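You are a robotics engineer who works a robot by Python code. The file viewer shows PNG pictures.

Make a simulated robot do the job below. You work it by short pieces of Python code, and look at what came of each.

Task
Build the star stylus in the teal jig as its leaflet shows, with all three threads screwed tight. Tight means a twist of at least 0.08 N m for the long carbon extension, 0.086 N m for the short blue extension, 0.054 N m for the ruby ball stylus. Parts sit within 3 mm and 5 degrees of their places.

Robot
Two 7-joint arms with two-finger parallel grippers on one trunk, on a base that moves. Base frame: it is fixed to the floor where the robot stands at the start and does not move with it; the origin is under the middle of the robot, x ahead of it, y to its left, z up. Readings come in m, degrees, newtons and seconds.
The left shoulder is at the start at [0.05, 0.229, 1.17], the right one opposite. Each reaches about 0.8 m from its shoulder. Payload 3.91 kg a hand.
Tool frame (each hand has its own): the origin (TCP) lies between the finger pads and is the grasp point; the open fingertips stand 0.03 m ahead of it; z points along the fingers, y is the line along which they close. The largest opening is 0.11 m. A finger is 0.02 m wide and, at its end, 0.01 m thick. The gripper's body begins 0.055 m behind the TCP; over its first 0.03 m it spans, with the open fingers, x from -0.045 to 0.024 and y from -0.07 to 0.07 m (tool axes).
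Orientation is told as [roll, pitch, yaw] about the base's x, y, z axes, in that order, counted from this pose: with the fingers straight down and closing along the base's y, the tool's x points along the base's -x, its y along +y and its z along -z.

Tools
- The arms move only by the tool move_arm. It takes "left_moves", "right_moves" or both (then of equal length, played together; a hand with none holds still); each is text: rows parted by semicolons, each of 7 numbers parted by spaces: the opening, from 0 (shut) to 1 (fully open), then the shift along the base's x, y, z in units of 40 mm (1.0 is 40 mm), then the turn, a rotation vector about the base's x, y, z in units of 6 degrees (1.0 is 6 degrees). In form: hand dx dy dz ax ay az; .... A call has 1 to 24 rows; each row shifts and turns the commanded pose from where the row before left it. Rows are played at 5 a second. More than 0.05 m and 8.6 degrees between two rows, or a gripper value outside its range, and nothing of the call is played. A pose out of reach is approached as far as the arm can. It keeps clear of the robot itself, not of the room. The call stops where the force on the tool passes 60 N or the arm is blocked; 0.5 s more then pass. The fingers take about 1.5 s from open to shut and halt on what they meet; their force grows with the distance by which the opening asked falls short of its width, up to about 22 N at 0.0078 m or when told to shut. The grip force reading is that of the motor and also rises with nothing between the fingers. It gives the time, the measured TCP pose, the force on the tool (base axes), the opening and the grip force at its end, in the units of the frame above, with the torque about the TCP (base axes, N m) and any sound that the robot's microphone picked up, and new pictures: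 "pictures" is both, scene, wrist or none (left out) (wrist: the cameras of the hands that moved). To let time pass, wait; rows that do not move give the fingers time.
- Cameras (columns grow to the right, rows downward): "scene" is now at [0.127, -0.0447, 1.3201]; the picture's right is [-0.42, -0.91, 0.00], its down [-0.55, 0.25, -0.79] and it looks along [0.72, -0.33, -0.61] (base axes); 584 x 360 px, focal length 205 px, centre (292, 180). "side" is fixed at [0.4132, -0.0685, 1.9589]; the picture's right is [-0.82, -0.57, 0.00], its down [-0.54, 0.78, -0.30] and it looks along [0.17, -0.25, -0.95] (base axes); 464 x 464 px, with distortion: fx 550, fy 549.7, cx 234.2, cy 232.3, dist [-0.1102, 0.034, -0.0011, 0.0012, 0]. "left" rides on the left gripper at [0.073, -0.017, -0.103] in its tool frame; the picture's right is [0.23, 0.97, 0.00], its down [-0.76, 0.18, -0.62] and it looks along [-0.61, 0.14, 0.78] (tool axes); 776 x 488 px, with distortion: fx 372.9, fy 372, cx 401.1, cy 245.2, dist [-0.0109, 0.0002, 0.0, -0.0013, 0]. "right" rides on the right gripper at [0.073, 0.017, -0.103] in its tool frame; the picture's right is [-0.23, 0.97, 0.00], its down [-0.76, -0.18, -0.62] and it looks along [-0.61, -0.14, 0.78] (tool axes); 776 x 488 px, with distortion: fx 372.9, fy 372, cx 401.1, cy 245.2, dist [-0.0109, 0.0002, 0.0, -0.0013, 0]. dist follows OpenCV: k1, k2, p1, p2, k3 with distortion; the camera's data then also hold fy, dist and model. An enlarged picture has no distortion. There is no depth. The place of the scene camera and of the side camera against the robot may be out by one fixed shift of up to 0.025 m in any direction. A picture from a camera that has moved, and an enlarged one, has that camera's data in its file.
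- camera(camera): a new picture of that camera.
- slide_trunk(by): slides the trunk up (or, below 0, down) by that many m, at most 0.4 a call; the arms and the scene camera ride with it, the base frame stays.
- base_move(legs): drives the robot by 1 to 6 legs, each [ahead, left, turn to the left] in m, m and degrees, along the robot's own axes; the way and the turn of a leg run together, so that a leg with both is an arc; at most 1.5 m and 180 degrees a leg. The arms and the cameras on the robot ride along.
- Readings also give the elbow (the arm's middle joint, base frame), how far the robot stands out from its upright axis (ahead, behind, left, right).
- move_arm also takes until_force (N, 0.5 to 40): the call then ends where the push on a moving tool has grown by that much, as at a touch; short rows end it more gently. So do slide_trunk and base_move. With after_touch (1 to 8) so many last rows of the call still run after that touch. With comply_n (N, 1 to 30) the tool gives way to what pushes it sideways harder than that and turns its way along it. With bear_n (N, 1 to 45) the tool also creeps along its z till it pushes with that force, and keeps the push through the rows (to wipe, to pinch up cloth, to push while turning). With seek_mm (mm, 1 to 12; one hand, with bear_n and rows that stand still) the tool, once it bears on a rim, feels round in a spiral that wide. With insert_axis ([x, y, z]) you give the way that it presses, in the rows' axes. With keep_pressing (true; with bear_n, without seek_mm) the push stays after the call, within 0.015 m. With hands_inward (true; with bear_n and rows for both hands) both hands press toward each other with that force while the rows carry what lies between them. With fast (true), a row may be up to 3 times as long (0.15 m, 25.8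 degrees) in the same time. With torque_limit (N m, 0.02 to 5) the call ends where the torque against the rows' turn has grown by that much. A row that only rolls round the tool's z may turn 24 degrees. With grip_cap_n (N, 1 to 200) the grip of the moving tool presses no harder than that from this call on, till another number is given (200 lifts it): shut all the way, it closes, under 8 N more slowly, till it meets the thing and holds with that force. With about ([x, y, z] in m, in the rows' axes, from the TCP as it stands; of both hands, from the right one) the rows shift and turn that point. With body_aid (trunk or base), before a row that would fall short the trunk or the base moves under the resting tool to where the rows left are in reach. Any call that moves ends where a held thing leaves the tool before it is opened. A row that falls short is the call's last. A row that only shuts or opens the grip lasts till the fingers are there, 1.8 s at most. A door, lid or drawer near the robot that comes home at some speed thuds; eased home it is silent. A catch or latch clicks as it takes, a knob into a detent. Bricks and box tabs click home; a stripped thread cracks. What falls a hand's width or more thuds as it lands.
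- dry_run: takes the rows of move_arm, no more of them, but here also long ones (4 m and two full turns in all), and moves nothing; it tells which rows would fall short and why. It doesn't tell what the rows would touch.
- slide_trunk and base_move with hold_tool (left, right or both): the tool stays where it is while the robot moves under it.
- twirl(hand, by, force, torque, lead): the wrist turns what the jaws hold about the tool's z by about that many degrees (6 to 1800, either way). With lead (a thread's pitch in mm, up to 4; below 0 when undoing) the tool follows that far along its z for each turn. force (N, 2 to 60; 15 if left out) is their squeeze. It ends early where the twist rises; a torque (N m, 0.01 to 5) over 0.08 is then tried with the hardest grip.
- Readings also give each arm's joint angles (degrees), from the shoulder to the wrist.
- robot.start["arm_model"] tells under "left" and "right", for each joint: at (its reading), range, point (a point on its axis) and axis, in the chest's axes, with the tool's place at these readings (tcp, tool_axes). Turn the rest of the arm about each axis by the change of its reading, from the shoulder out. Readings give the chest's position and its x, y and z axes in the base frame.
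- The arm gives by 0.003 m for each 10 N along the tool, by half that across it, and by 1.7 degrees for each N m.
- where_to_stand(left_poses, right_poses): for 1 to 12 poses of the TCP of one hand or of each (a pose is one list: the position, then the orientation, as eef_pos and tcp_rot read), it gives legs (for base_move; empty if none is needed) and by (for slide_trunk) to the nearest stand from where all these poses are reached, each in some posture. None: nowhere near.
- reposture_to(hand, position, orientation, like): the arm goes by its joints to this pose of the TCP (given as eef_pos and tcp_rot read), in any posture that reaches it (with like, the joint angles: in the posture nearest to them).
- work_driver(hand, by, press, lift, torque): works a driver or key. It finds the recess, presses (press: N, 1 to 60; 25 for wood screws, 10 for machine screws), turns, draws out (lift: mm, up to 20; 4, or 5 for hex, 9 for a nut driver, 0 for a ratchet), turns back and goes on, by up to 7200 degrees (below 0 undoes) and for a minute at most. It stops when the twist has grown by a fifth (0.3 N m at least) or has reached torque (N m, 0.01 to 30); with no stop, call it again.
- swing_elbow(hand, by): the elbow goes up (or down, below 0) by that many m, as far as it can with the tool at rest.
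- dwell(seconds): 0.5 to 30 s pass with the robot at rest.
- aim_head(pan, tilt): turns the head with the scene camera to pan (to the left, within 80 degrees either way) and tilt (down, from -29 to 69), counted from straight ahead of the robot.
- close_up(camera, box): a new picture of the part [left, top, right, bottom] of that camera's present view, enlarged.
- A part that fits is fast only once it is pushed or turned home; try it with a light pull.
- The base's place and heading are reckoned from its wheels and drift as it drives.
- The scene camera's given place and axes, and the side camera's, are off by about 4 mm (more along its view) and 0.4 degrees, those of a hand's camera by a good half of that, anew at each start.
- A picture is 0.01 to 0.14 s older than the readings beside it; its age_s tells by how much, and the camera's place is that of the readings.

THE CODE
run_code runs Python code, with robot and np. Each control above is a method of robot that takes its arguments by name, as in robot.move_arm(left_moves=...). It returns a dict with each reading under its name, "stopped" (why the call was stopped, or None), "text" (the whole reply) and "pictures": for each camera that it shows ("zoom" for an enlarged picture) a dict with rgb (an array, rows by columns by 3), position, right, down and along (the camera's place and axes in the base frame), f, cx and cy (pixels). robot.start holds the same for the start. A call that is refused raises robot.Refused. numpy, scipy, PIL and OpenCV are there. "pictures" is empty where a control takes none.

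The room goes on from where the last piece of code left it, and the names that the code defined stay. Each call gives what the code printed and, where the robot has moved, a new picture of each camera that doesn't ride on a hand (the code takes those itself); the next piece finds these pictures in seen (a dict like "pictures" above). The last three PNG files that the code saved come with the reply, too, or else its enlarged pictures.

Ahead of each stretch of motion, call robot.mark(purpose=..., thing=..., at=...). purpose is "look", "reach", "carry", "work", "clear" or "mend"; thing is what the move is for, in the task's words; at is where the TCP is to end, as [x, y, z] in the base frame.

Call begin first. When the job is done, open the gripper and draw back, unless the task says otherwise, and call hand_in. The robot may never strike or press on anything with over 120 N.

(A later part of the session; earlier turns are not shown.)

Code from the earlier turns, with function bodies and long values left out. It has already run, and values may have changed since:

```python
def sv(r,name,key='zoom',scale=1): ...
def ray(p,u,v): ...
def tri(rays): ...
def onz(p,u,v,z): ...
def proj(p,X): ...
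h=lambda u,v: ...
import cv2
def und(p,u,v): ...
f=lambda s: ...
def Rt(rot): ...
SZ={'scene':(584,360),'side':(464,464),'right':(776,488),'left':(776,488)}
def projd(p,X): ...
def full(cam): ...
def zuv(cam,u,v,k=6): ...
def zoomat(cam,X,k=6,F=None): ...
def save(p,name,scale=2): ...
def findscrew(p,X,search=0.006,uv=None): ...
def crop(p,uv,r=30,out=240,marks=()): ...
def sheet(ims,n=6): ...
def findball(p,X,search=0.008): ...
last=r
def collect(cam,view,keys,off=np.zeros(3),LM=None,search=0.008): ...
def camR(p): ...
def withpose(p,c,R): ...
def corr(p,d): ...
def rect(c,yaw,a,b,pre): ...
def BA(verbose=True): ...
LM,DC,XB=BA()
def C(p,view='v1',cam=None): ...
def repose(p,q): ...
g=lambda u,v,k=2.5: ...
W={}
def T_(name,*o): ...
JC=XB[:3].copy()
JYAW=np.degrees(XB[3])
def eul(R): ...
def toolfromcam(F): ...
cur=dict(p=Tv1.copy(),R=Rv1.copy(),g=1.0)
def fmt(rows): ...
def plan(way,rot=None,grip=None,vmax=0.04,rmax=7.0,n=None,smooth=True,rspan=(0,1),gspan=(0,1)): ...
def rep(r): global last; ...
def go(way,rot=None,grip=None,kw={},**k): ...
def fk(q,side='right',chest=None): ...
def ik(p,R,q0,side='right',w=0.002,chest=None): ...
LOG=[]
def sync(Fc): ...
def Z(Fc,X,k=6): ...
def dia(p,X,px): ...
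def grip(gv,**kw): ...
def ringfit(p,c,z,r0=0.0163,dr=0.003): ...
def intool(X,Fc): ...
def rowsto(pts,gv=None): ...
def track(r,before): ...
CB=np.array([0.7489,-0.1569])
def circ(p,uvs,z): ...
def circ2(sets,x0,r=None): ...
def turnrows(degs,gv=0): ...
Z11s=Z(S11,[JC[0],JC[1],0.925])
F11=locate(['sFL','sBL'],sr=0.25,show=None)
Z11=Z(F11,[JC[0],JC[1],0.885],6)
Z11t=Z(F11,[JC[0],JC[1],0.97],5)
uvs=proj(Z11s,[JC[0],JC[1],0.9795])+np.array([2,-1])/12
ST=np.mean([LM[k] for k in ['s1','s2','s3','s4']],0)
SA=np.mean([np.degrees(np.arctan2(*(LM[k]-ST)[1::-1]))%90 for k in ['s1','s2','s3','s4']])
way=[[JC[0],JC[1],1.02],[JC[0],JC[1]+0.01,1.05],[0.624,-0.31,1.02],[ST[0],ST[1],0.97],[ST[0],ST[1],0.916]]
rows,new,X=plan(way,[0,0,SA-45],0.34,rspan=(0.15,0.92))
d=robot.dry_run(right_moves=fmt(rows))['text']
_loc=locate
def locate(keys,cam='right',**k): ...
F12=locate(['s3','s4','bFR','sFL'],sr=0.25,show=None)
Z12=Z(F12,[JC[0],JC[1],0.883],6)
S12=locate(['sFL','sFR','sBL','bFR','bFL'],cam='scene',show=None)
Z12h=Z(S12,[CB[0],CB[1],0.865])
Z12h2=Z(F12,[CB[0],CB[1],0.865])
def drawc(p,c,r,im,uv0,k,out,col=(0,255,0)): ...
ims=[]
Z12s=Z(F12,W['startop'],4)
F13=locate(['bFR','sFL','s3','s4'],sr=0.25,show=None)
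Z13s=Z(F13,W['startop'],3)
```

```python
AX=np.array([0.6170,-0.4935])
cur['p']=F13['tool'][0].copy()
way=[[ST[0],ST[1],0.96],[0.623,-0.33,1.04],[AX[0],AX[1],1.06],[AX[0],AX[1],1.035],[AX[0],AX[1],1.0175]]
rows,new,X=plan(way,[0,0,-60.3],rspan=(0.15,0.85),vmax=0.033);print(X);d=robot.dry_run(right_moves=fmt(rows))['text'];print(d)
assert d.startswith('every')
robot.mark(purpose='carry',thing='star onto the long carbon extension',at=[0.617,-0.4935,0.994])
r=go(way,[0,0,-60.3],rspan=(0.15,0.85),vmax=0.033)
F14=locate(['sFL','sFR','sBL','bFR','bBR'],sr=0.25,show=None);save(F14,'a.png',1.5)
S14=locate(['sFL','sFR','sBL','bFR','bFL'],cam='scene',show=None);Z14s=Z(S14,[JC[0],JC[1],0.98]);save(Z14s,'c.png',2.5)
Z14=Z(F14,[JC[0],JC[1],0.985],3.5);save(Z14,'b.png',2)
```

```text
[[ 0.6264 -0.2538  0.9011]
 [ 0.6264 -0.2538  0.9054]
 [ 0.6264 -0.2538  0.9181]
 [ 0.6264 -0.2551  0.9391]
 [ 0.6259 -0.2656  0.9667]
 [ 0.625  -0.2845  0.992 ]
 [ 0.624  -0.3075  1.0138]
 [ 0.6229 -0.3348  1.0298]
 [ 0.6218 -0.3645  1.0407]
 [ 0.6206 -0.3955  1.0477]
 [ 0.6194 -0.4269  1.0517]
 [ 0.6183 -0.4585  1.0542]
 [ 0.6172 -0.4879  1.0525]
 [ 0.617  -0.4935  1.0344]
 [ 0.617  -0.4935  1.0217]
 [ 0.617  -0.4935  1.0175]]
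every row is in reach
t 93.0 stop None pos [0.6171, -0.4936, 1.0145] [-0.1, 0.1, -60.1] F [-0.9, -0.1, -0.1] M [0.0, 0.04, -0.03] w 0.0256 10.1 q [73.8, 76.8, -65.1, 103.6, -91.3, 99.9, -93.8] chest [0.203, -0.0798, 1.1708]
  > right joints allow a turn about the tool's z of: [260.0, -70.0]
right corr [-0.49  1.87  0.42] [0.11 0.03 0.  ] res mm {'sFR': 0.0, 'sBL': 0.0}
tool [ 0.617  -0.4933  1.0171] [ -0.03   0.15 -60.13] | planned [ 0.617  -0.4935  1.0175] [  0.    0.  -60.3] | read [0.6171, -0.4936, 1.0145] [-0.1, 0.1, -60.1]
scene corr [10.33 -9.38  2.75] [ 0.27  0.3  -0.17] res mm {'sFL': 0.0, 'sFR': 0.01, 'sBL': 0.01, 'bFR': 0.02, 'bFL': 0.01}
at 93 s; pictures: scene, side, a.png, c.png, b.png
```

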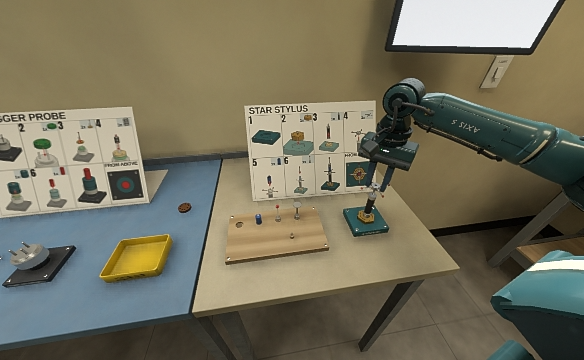

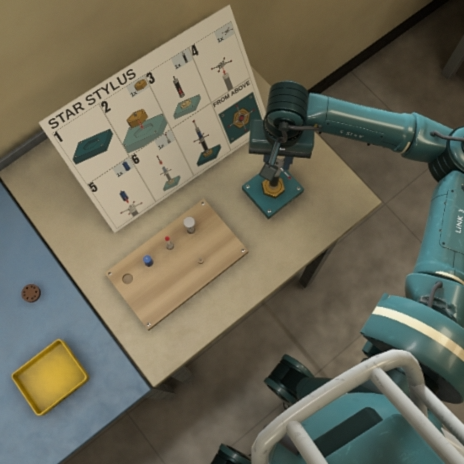

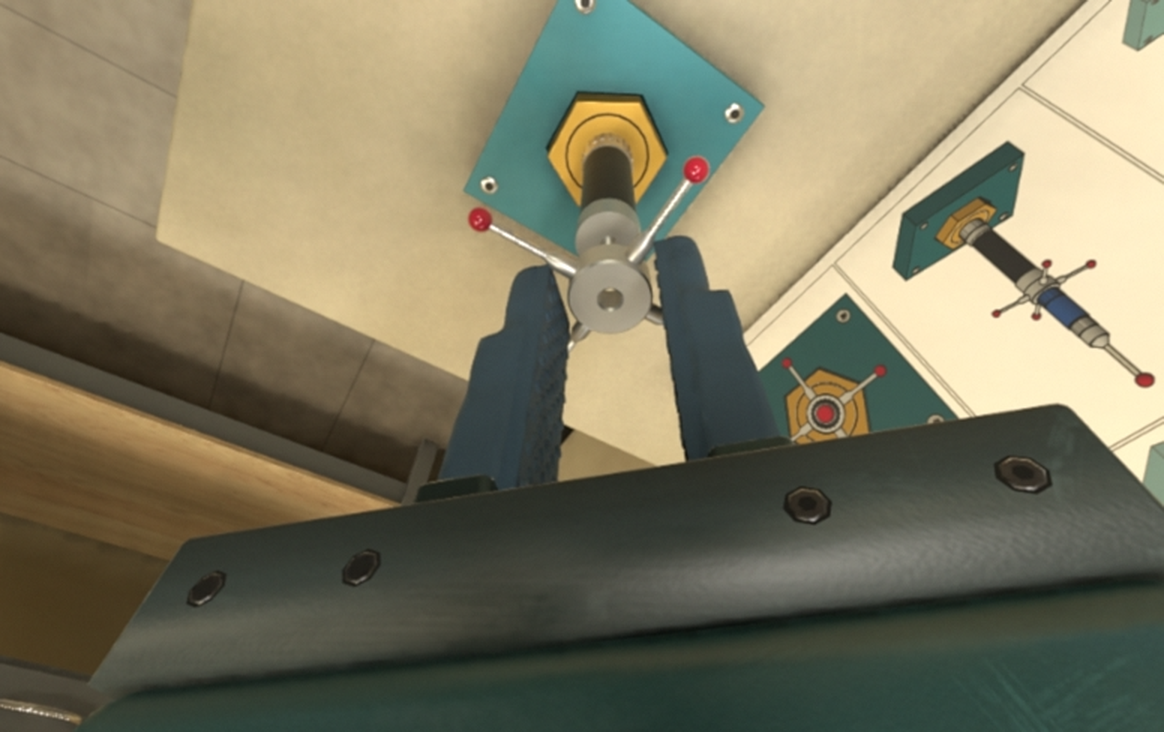

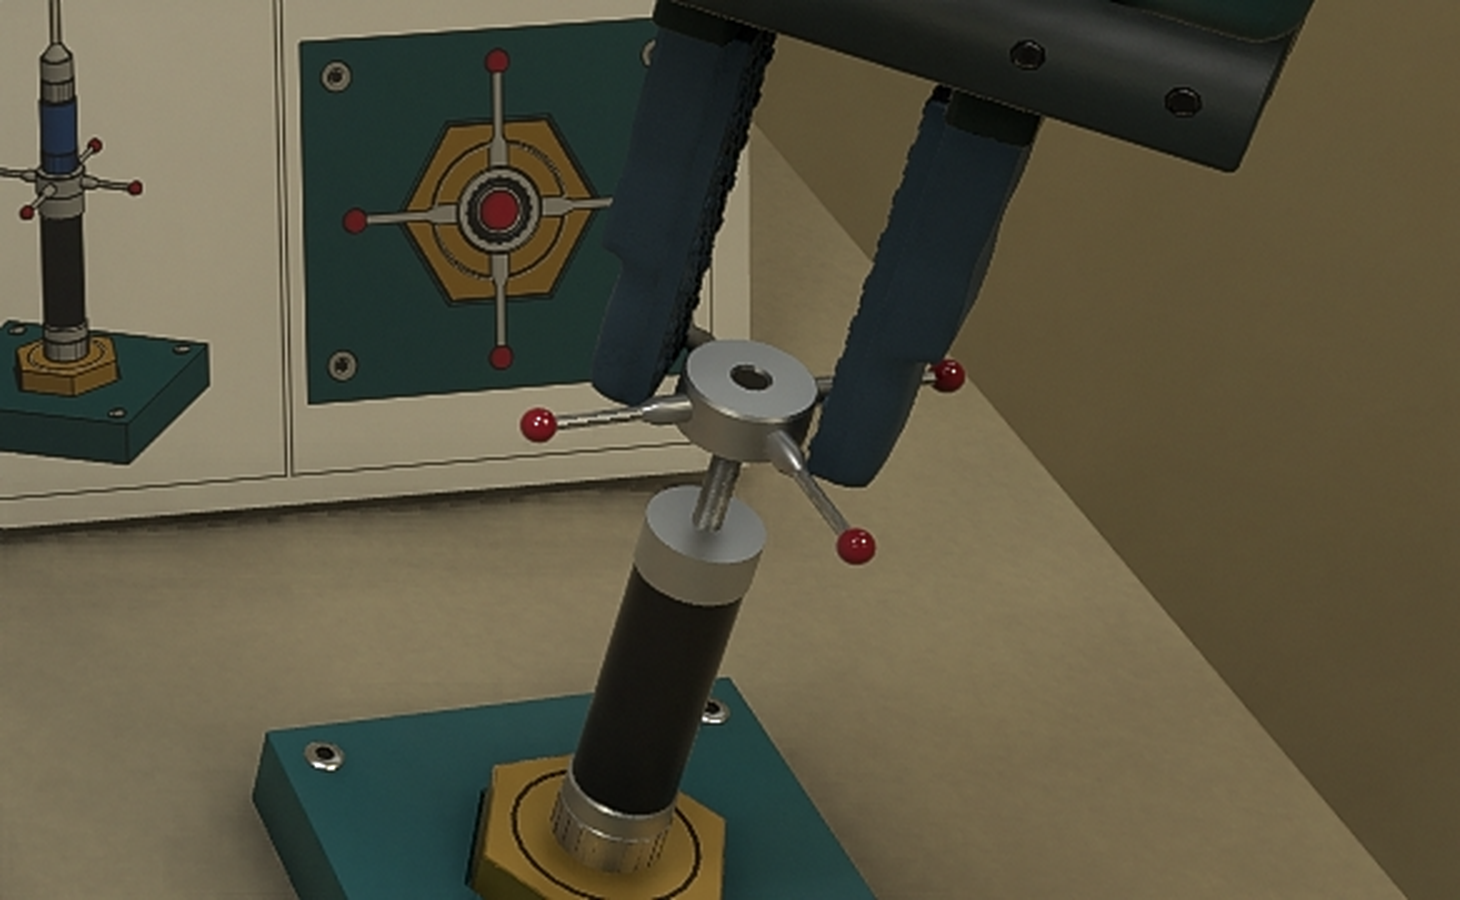

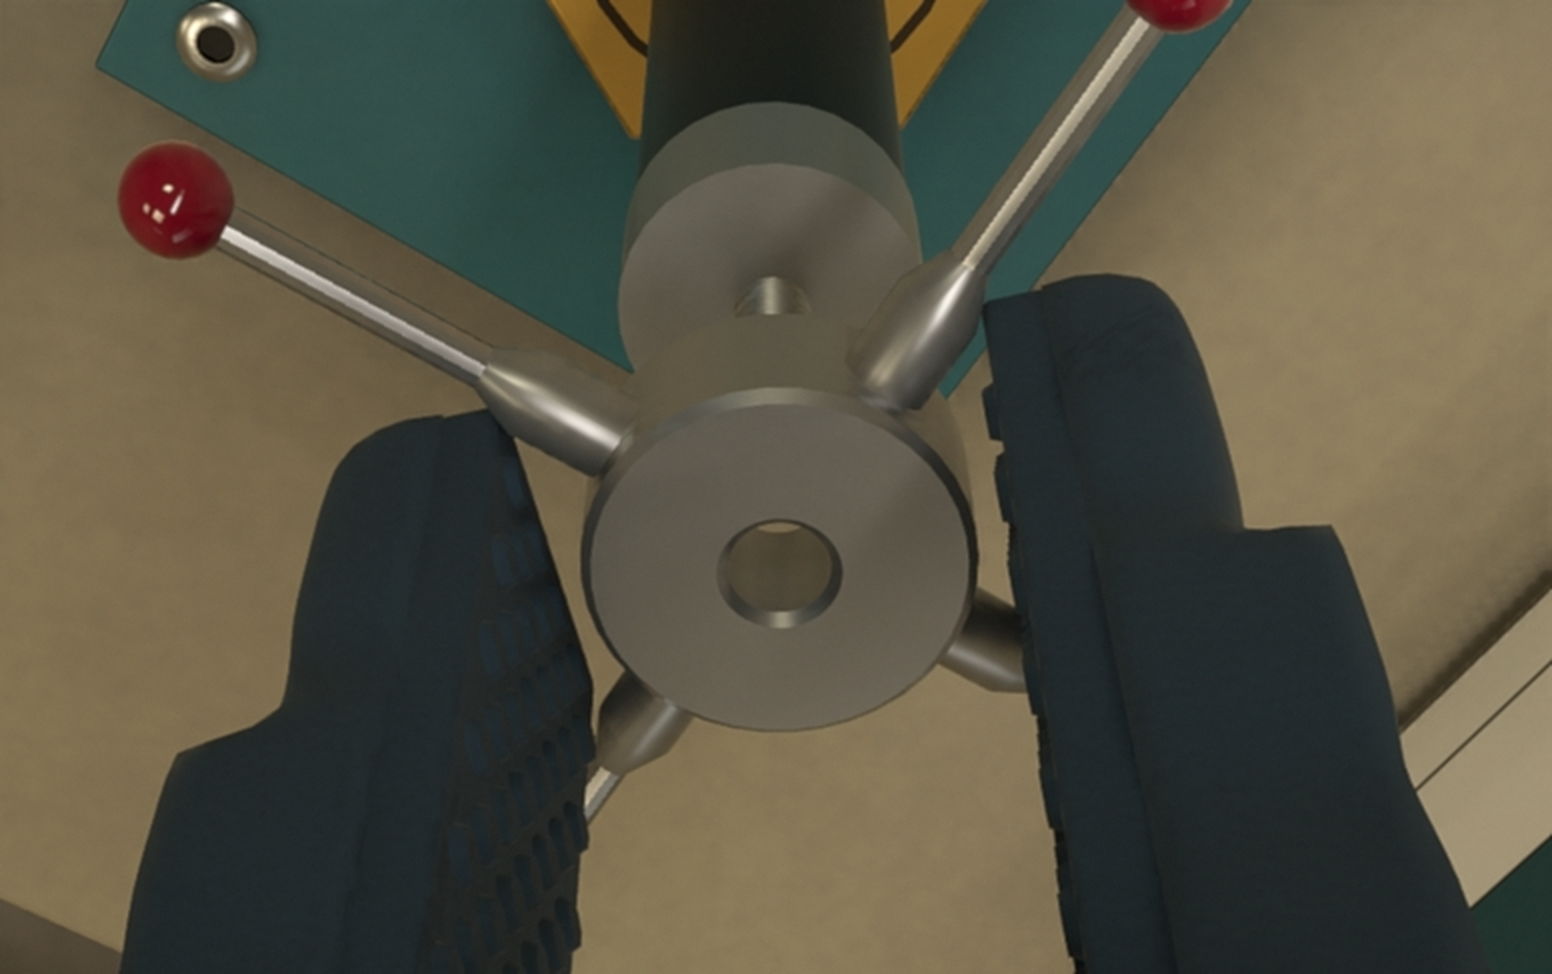

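```python
T_('hole',(Z14,h(780,573)),(Z14s,g(751,377)))
print(circ(Z14,[h(*q) for q in [(775,163),(700,183),(645,230),(618,305),(850,185),(905,240),(633,368)]],0.9616))
def starballs(views,c,yaw,idx):
    out={}
    for i in idx:
        a=np.radians(yaw+90*i);X=np.array(c)+0.037*np.array([np.cos(a),np.sin(a),0])
        rays=[]
        for Fc in views:
            p=Z(Fc,X,6);rays.append(ray(p,*findball(p,X,0.003)))
        x,e=tri(rays);out[i]=x;print(i,x,np.round(np.array(e)*1000,2))
    return out
B=starballs([F14,S14],W['hole']-[0,0,.005],JYAW,[1,2])
d=B[1]-B[2];print('star yaw',np.degrees(np.arctan2(d[1],d[0]))-45,'jig',JYAW)
save(np.zeros((8,8,3),np.uint8),'a.png',1)
```

```text
hole [ 0.617  -0.4931  0.9949] [0.01 0.01]
(array([ 0.6169, -0.4937,  0.9616]), np.float64(19.87), np.float64(0.15))
1 [ 0.6265 -0.4575  0.9897] [0.02 0.02]
2 [ 0.5812 -0.4836  0.9899] [0.04 0.04]
star yaw -15.02862017308519 jig -15.864665372998626
at 93 s; pictures: a.png
```

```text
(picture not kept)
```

```python
cur['p']=F14['tool'][0].copy()
tx=cur['p'][:2]+[0,-0.0004]
zs=[1.0145,1.0125,1.011,1.0095,1.008,1.006,1.0035,1.001,0.9985,0.9965,0.995,0.994,0.9933,0.9928]
r=robot.move_arm(right_moves=fmt(rowsto([[*tx,z] for z in zs])),until_force=2.5);rep(r)
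F15=locate(['sFL','sFR','sBL'],sr=0.25,show='a.png')
S15=locate(['sFL','sFR','sBL','bFR','bFL'],cam='scene',show=None);Z15s=Z(S15,[JC[0],JC[1],0.97]);save(Z15s,'c.png',2)
Z15=Z(F15,[JC[0],JC[1],0.9716],3.5);save(Z15,'b.png',1.5)
```

```text
t 96.6 stop stopped in row 14 (right hand): the force on the tool changed by as much as was asked; the commanded pose now lies on the row's line, as far along as the tool got pos [0.6151, -0.4948, 0.9919] [-0.1, 0.1, -60.1] F [-0.4, -0.6, 0.0] M [0.02, 0.01, 0.02] w 0.0256 10.2 q [71.1, 77.3, -66.3, 104.0, -92.6, 96.2, -94.0] chest [0.203, -0.0798, 1.1708]
  > right joints allow a turn about the tool's z of: [260.0, -70.0]
  > stopped in row 14 (right hand): the force on the tool changed by as much as was asked; the commanded pose now lies on the row's line, as far along as the tool got
right corr [-0.87  0.74  0.62] [-0.    0.1   0.16] res mm {'sFR': 0.01, 'sBL': 0.01}
tool [ 0.6165 -0.4939  0.9945] [ -0.13   0.21 -59.9 ] | planned [ 0.617  -0.4933  1.0171] [  0.    0.  -60.3] | read [0.6151, -0.4948, 0.9919] [-0.1, 0.1, -60.1]
scene corr [10.35 -9.44  2.74] [ 0.27  0.3  -0.17] res mm {'sFL': 0.01, 'sFR': 0.0, 'sBL': 0.01, 'bFR': 0.0, 'bFL': 0.0}
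at 97 s; pictures: scene, side, a.png, c.png, b.png
```

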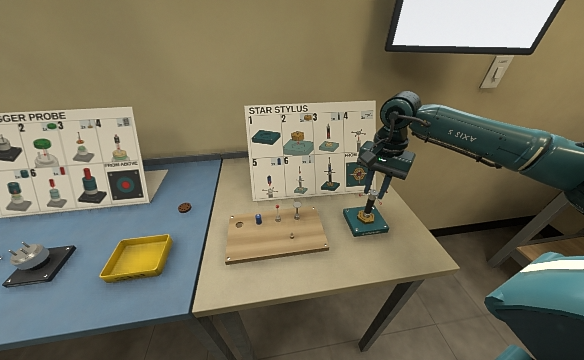

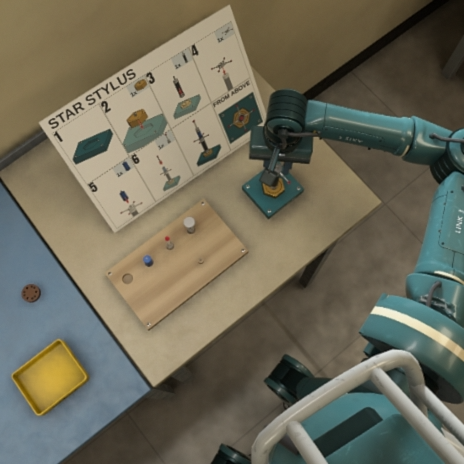

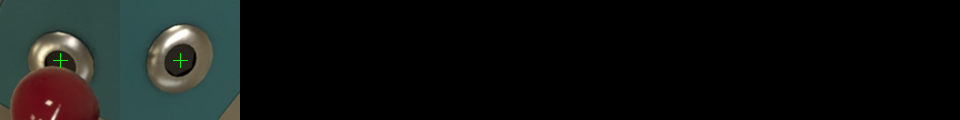

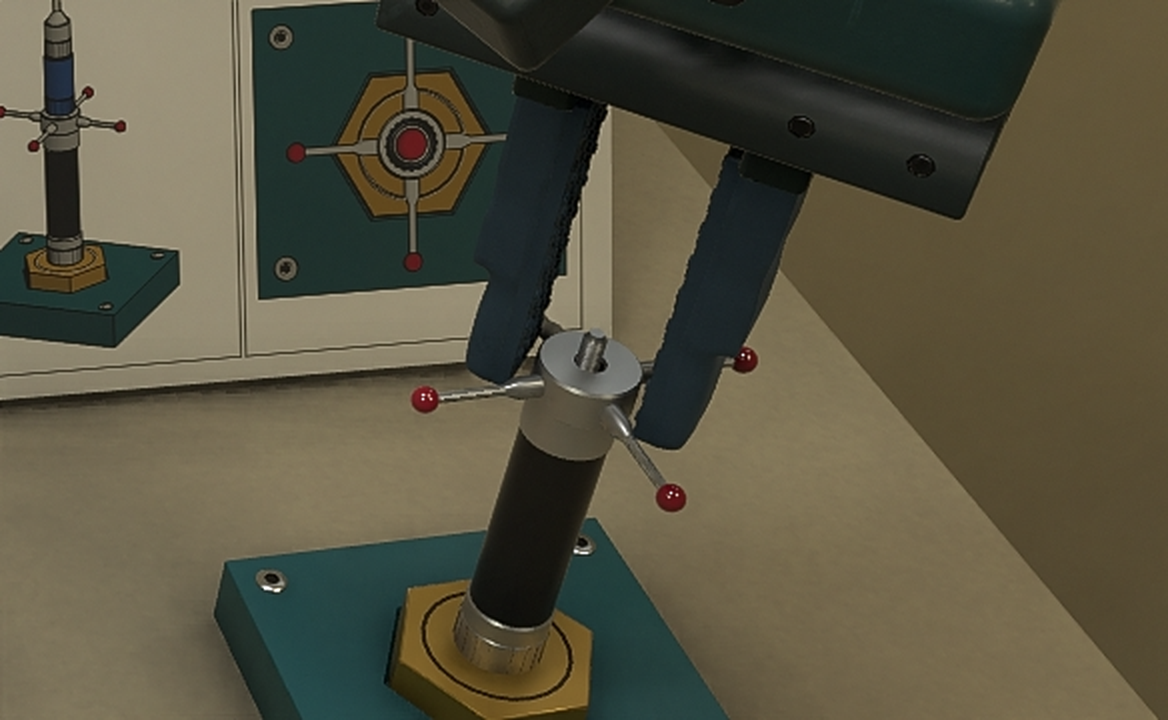

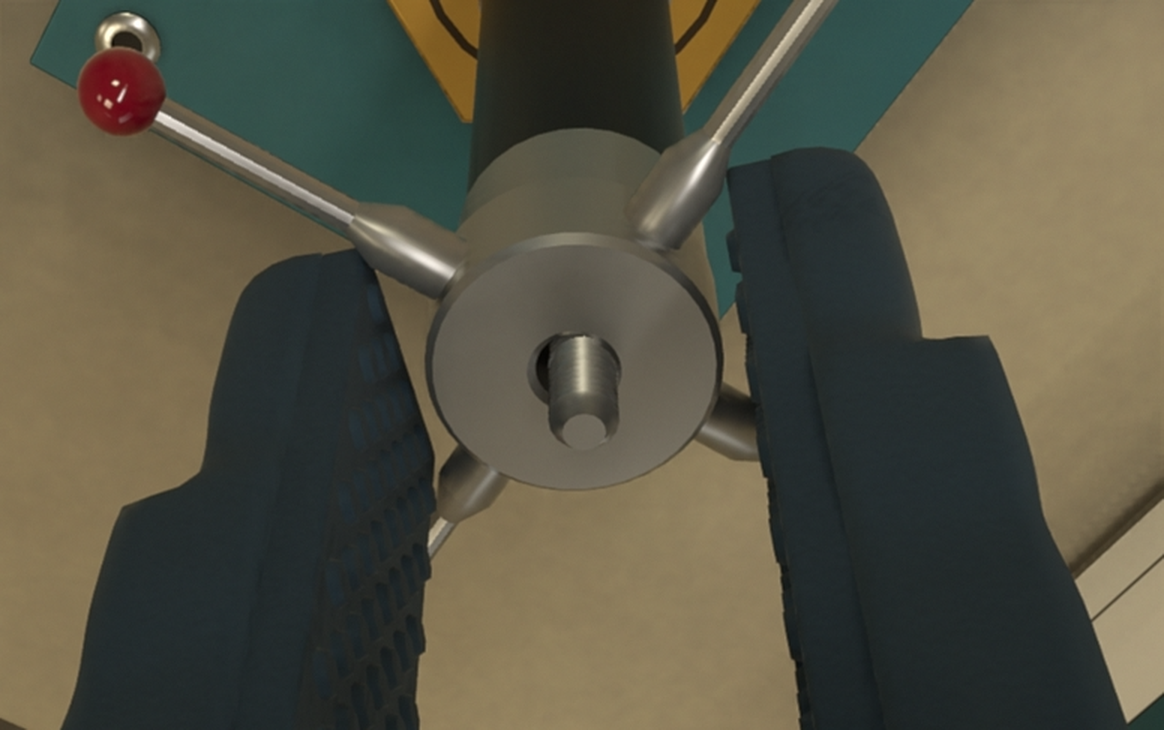

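```python
cur['p']=F15['tool'][0].copy()
robot.mark(purpose='clear',thing='star',at=[0.617,-0.4935,1.04])
grip(0.35)
BL=np.array([0.7341,-0.2099])
way=[[cur['p'][0],cur['p'][1],1.05],[0.67,-0.35,1.045],[BL[0],BL[1],1.01],[BL[0],BL[1],0.96],[BL[0],BL[1],0.918]]
rows,new,X=plan(way,[0,0,10],0.32,rspan=(0.12,0.88),vmax=0.036);print(X);d=robot.dry_run(right_moves=fmt(rows))['text'];print(d)
assert d.startswith('every')
robot.mark(purpose='reach',thing='short blue extension',at=[0.734,-0.21,0.905])
r=go(way,[0,0,10],0.32,rspan=(0.12,0.88),gspan=(0.4,0.42),vmax=0.036)
S16=locate(['sFL','sFR','sBL','bFR','bFL'],cam='scene',show=None);Z16s=Z(S16,[JC[0],JC[1],0.96]);save(Z16s,'c.png',2)
D16=locate(['sFL','sFR','bFR','bFL'],cam='side',show=None);Z16d=Z(D16,[JC[0],JC[1],0.95]);save(Z16d,'b.png',1.5)
Z16=zuv('right',405,185,5);save(Z16,'a.png')
```

```text
t 97.1 stop None pos [0.6151, -0.4947, 0.9919] [-0.1, 0.1, -60.1] F [-0.7, 0.8, 0.2] M [-0.02, 0.01, 0.04] w 0.0384 0.1 q [71.1, 77.3, -66.3, 104.0, -92.6, 96.2, -94.0] chest [0.203, -0.0798, 1.1708]
  > right joints allow a turn about the tool's z of: [260.0, -70.0]
[[ 0.6165 -0.4939  0.9945]
 [ 0.6165 -0.4939  0.998 ]
 [ 0.6165 -0.4939  1.0086]
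 [ 0.6171 -0.4922  1.026 ]
 [ 0.6231 -0.4762  1.0423]
 [ 0.634  -0.447   1.0473]
 [ 0.645  -0.4173  1.0473]
 [ 0.6563 -0.3877  1.0455]
 [ 0.6681 -0.3584  1.0423]
 [ 0.6802 -0.3295  1.038 ]
 [ 0.6926 -0.3009  1.0324]
 [ 0.7054 -0.2726  1.0256]
 [ 0.718  -0.245   1.0167]
 [ 0.7298 -0.2194  1.0024]
 [ 0.7341 -0.2099  0.9744]
 [ 0.7341 -0.2099  0.9497]
 [ 0.7341 -0.2099  0.9321]
 [ 0.7341 -0.2099  0.9215]
 [ 0.7341 -0.2099  0.918 ]]
every row is in reach
t 101.0 stop None pos [0.7334, -0.2109, 0.9161] [-0.1, 0.3, 10.1] F [-1.1, 0.0, -0.4] M [0.02, 0.01, -0.01] w 0.0356 0.1 q [75.9, 27.3, -80.0, 79.6, -102.7, 91.3, -138.8] chest [0.203, -0.0798, 1.1707]
  > right joints allow a turn about the tool's z of: [320.0, -30.0]
scene corr [10.22 -9.47  2.76] [ 0.27  0.29 -0.16] res mm {'sFL': 0.03, 'sFR': 0.02, 'sBL': 0.01, 'bFR': 0.05, 'bFL': 0.02}
side corr [11.68 -6.67  1.68] [-0.14 -0.12  0.2 ] res mm {'sFL': 0.15, 'sFR': 0.04, 'bFR': 0.16, 'bFL': 0.03}
at 101 s; pictures: scene, side, c.png, b.png, a.png
```

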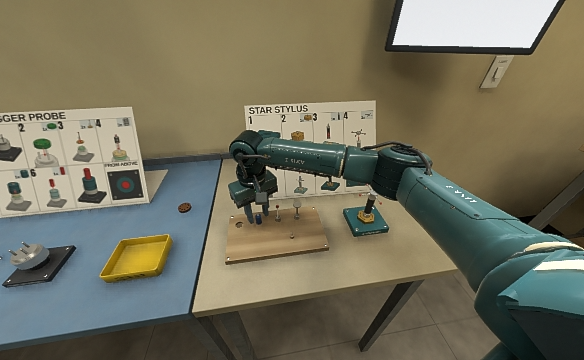

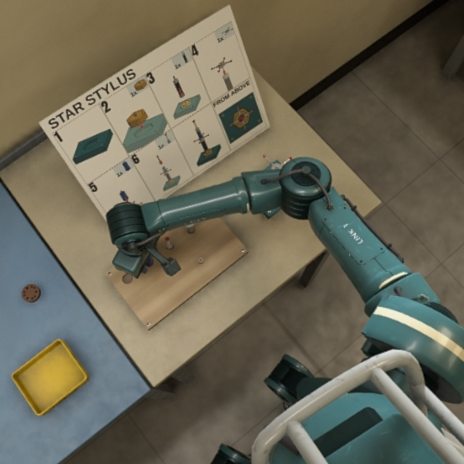

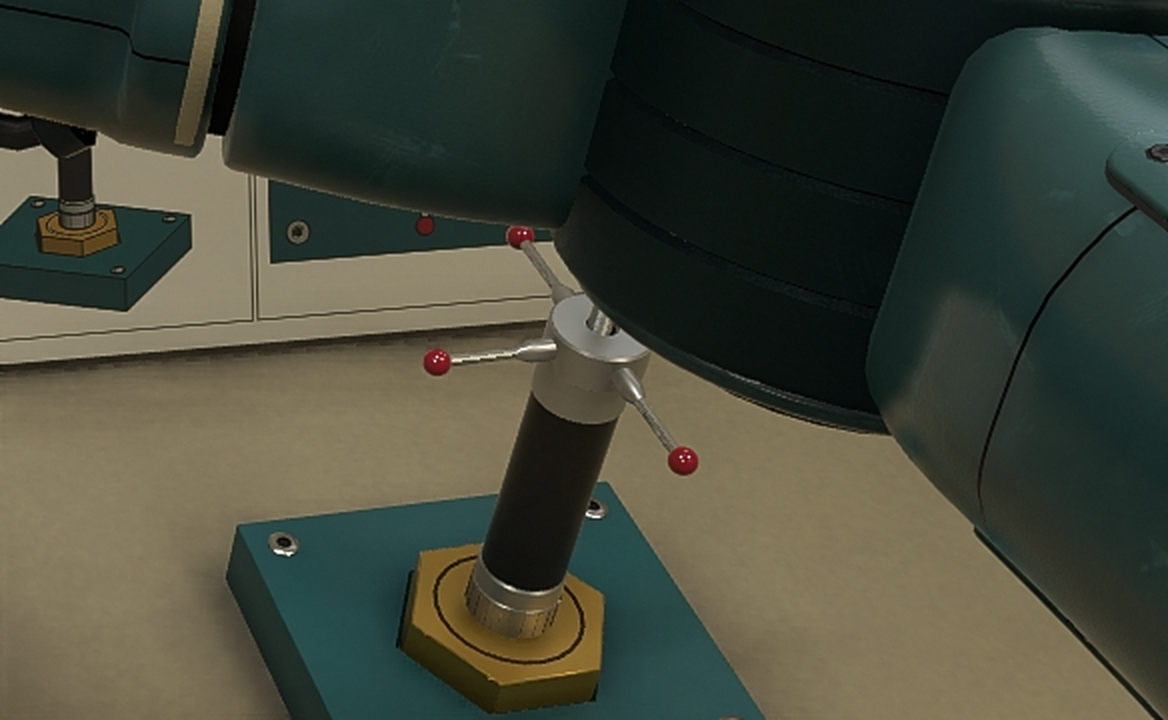

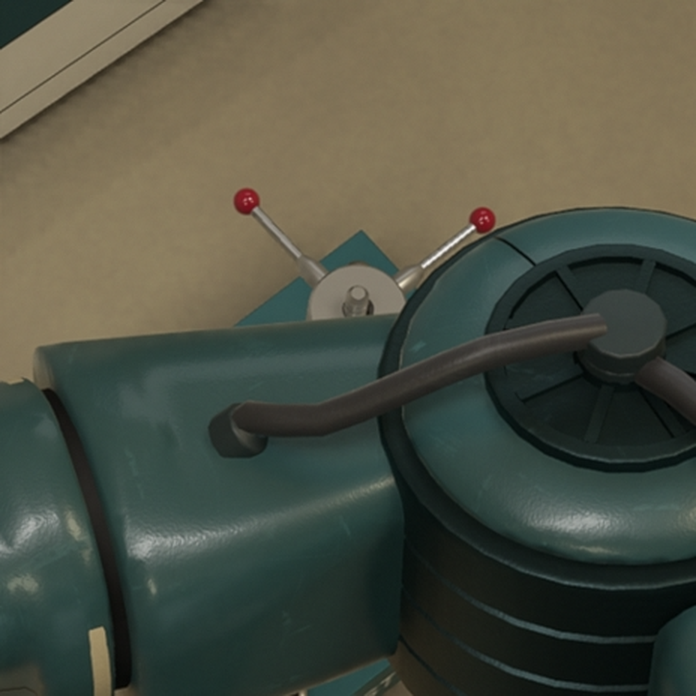

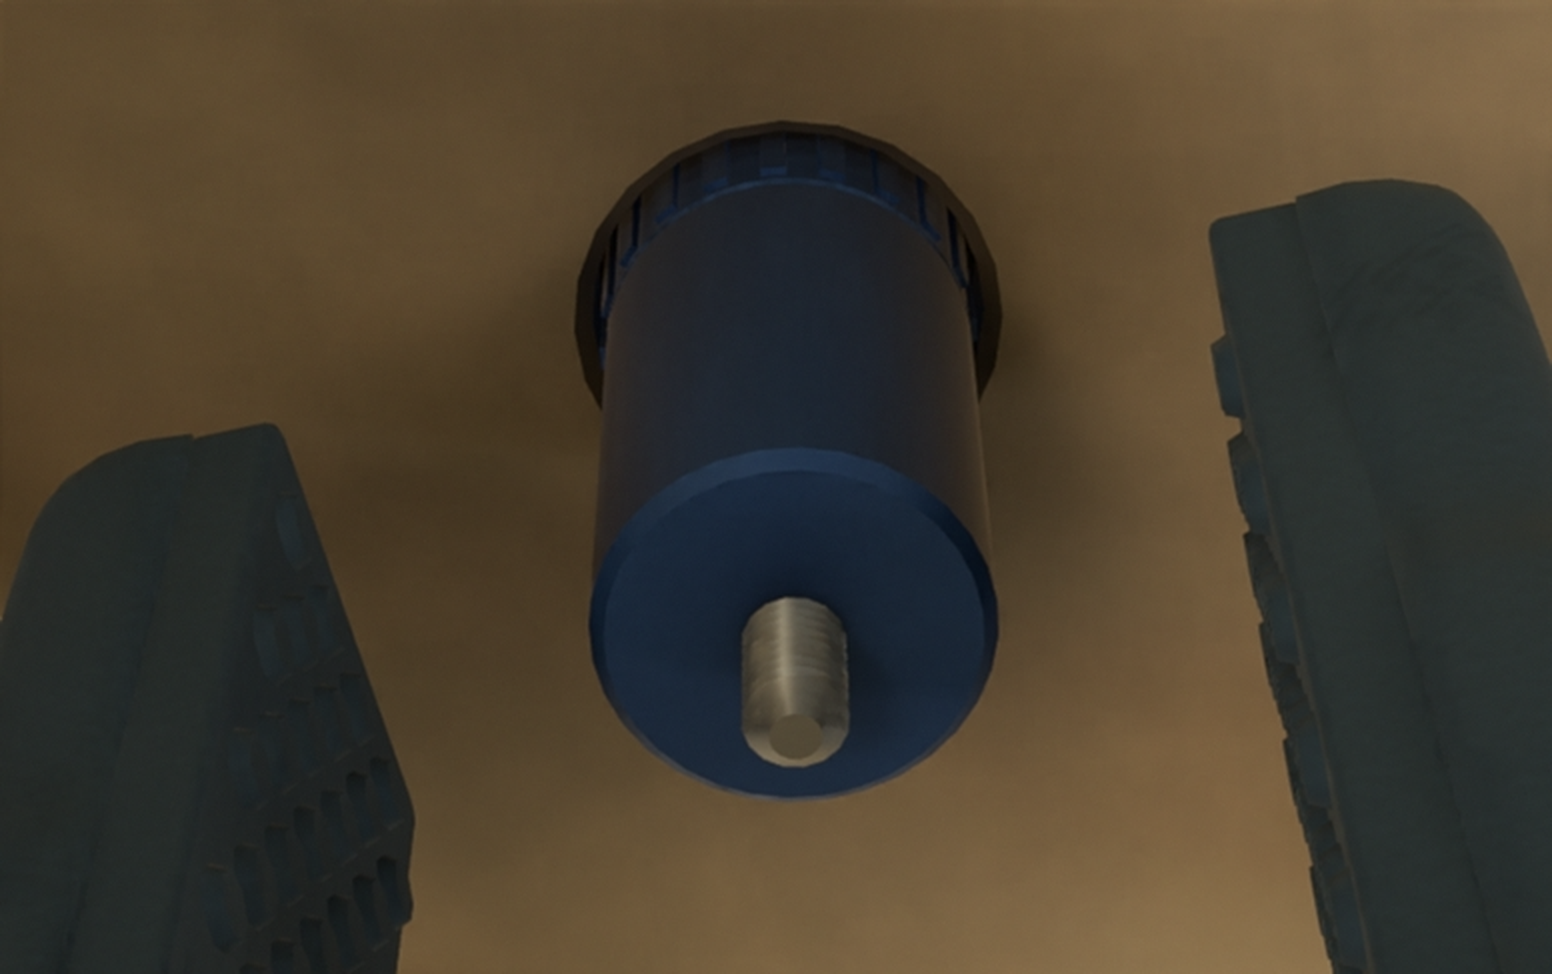

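```python
print(last['right_elbow'])
F16=locate(['ruby','bBR'],extra=[(W['bluestud'],Z16,h(795,737))],sr=0.2,show='a.png');save(F16,'b.png',1.5)
print(circ(repose(Z16,F16),[h(*q) for q in [(795,470),(604,635),(984,635),(795,796),(690,497),(895,497)]],0.8951))
def staryaw(Fc,idx,z=0.9666,y0=JYAW):
    P={}
    for i in idx:
        a=np.radians(y0+90*i);X=np.r_[AX,z]+0.037*np.array([np.cos(a),np.sin(a),0]);p=Z(Fc,X,6);P[i]=onz(p,*findball(p,X,0.002),z)
    A=np.array([[1,1j**i] for i in idx]);b=np.array([P[i][0]+1j*P[i][1] for i in idx]);x=np.linalg.lstsq(A,b,rcond=None)[0]
    print(Fc['cam'],'star centre',np.round([x[0].real,x[0].imag],4),'arm',round(abs(x[1])*1000,2),'yaw vs jig',round(np.degrees(np.angle(x[1]))-JYAW,2))
staryaw(S16,[1,2]);staryaw(D16,[0,3])
```

```text
[0.531, -0.431, 1.1081]
right corr [ 3.09 -2.89  1.19] [0.85 1.2  0.11] res mm {'ruby': 0.14, 'bBR': 0.04, 'x': 0.07}
tool [ 0.734  -0.2102  0.9182] [ 1.11  1.37 10.35] | planned [ 0.7341 -0.2099  0.918 ] [ 0.  0. 10.] | read [0.7334, -0.2109, 0.9161] [-0.1, 0.3, 10.1]
(array([ 0.734 , -0.2098,  0.8951]), np.float64(14.68), np.float64(0.11))
scene star centre [ 0.6165 -0.4939] arm 37.02 yaw vs jig 0.9
side star centre [ 0.6163 -0.4932] arm 37.18 yaw vs jig 0.73
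at 101 s; pictures: a.png, b.png
```

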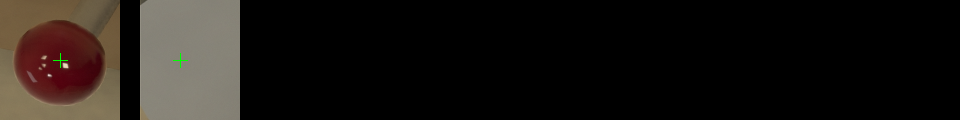

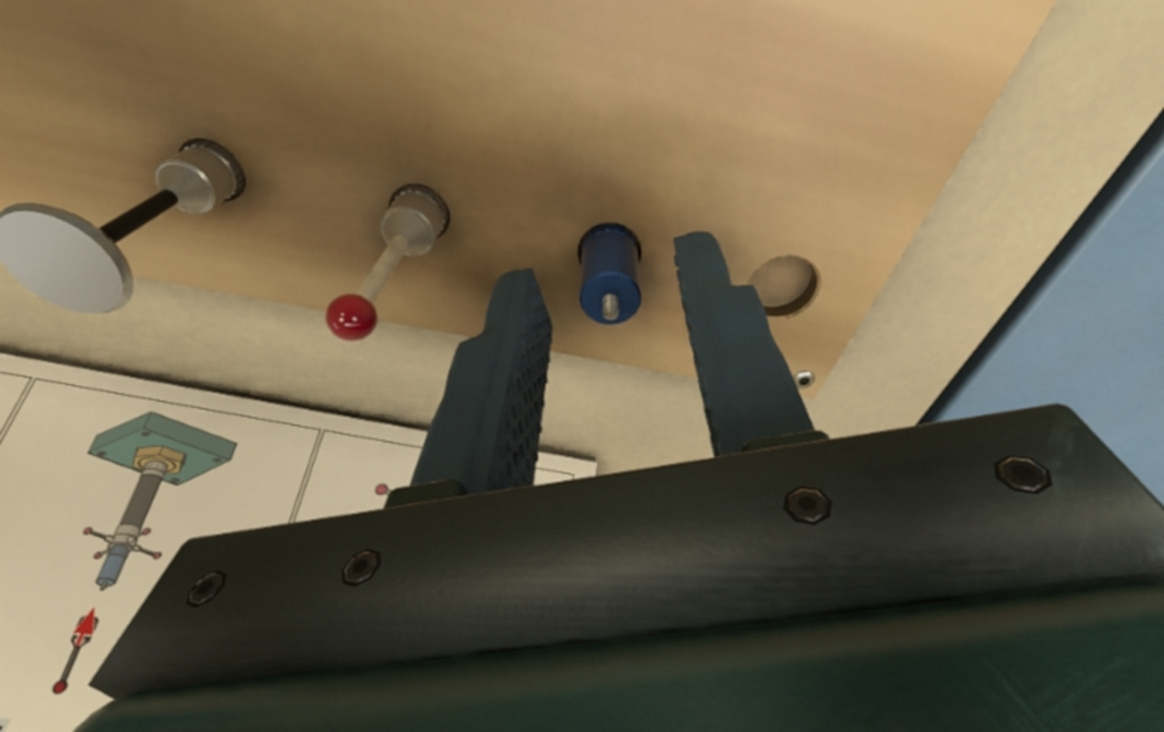

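```python
LOG.pop()
F16=locate(['ruby','bBL'],extra=[(W['bluestud'],Z16,h(795,737))],sr=0.2,show=None)
assert np.linalg.norm(F16['tool'][0]-cur['p'])<0.002
cur['p']=F16['tool'][0].copy()
go([[BL[0],BL[1],0.905]],n=3)
r=grip(0,grip_cap_n=200)
assert 0.012<r['right_grip_width']<0.018
robot.mark(purpose='carry',thing='short blue extension onto the stud above the star',at=[0.617,-0.4935,1.02])
way=[[BL[0],BL[1],0.985],[0.665,-0.28,1.05],[AX[0],AX[1],1.075],[AX[0],AX[1],1.047],[AX[0],AX[1],1.029]]
rows,new,X=plan(way,[0,0,8],vmax=0.033);print(X);d=robot.dry_run(right_moves=fmt(rows))['text'];print(d)
assert d.startswith('every')
r=go(way,[0,0,8],vmax=0.033)
F17=locate(['sFL','sFR','sBR','bFR','bBR'],sr=0.25,show=None);save(F17,'a.png',1.5)
S17=locate(['sFL','sFR','sBL','bFR','bFL'],cam='scene',show=None);Z17s=Z(S17,[JC[0],JC[1],0.985]);save(Z17s,'c.png',2.5)
Z17=Z(F17,[JC[0],JC[1],0.998],4);save(Z17,'b.png')
```

```text
right corr [ 0.69 -0.52 -0.31] [-0.24 -0.02 -0.02] res mm {'ruby': 0.09, 'bBL': 0.05, 'x': 0.24}
tool [ 0.7338 -0.2099  0.9183] [-0.18  0.35 10.21] | planned [ 0.7341 -0.2099  0.918 ] [ 0.  0. 10.] | read [0.7334, -0.2109, 0.9161] [-0.1, 0.3, 10.1]
t 102.0 stop None pos [0.7324, -0.2118, 0.9011] [-0.1, 0.3, 10.1] F [0.3, -0.9, 0.2] M [-0.02, 0.02, 0.02] w 0.0356 0.0 q [74.7, 27.1, -80.6, 79.1, -103.6, 89.8, -139.1] chest [0.203, -0.0798, 1.1707]
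  > right joints allow a turn about the tool's z of: [320.0, -30.0]
t 102.8 stop None pos [0.7324, -0.2118, 0.901] [-0.1, 0.3, 10.1] F [0.0, 0.0, -0.9] M [0.0, 0.02, 0.0] w 0.0144 21.6 q [74.6, 27.1, -80.6, 79.1, -103.6, 89.8, -139.1] chest [0.203, -0.0798, 1.1707]
  > right joints allow a turn about the tool's z of: [320.0, -30.0]
[[ 0.7341 -0.2099  0.905 ]
 [ 0.7341 -0.2099  0.9086]
 [ 0.7341 -0.2099  0.9194]
 [ 0.734  -0.2101  0.9373]
 [ 0.7319 -0.2121  0.9623]
 [ 0.7215 -0.2227  0.9906]
 [ 0.7047 -0.2397  1.0124]
 [ 0.6869 -0.2607  1.0291]
 [ 0.6724 -0.2869  1.0412]
 [ 0.6608 -0.3158  1.0501]
 [ 0.6513 -0.346   1.0565]
 [ 0.6433 -0.3769  1.0613]
 [ 0.6362 -0.4083  1.0649]
 [ 0.6291 -0.4397  1.0675]
 [ 0.622  -0.4712  1.0683]
 [ 0.617  -0.4935  1.0613]
 [ 0.617  -0.4935  1.0434]
 [ 0.617  -0.4935  1.0326]
 [ 0.617  -0.4935  1.029 ]]
every row is in reach
t 106.8 stop None pos [0.6164, -0.4947, 1.0253] [-0.1, 0.0, 8.1] F [0.1, 0.0, 0.0] M [0.02, 0.01, 0.05] w 0.0144 21.7 q [81.9, 77.0, -72.4, 103.2, -89.7, 99.9, -162.1] chest [0.2031, -0.0798, 1.1705]
  > right joints allow a turn about the tool's z of: [330.0, -10.0]
right corr [ 0.98 -0.58  0.49] [-0.17  0.04 -0.  ] res mm {'sFL': 0.02, 'sFR': 0.0, 'sBR': 0.05, 'bFR': 0.04, 'bBR': 0.07}
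tool [ 0.6184 -0.4932  1.0278] [-0.14  0.04  8.15] | planned [ 0.617  -0.4935  1.029 ] [0. 0. 8.] | read [0.6164, -0.4947, 1.0253] [-0.1, 0.0, 8.1]
scene corr [10.5  -9.35  2.84] [ 0.27  0.33 -0.17] res mm {'sFL': 0.03, 'sFR': 0.01, 'sBL': 0.02, 'bFR': 0.01, 'bFL': 0.0}
at 107 s; pictures: scene, side, a.png, c.png, b.png
```

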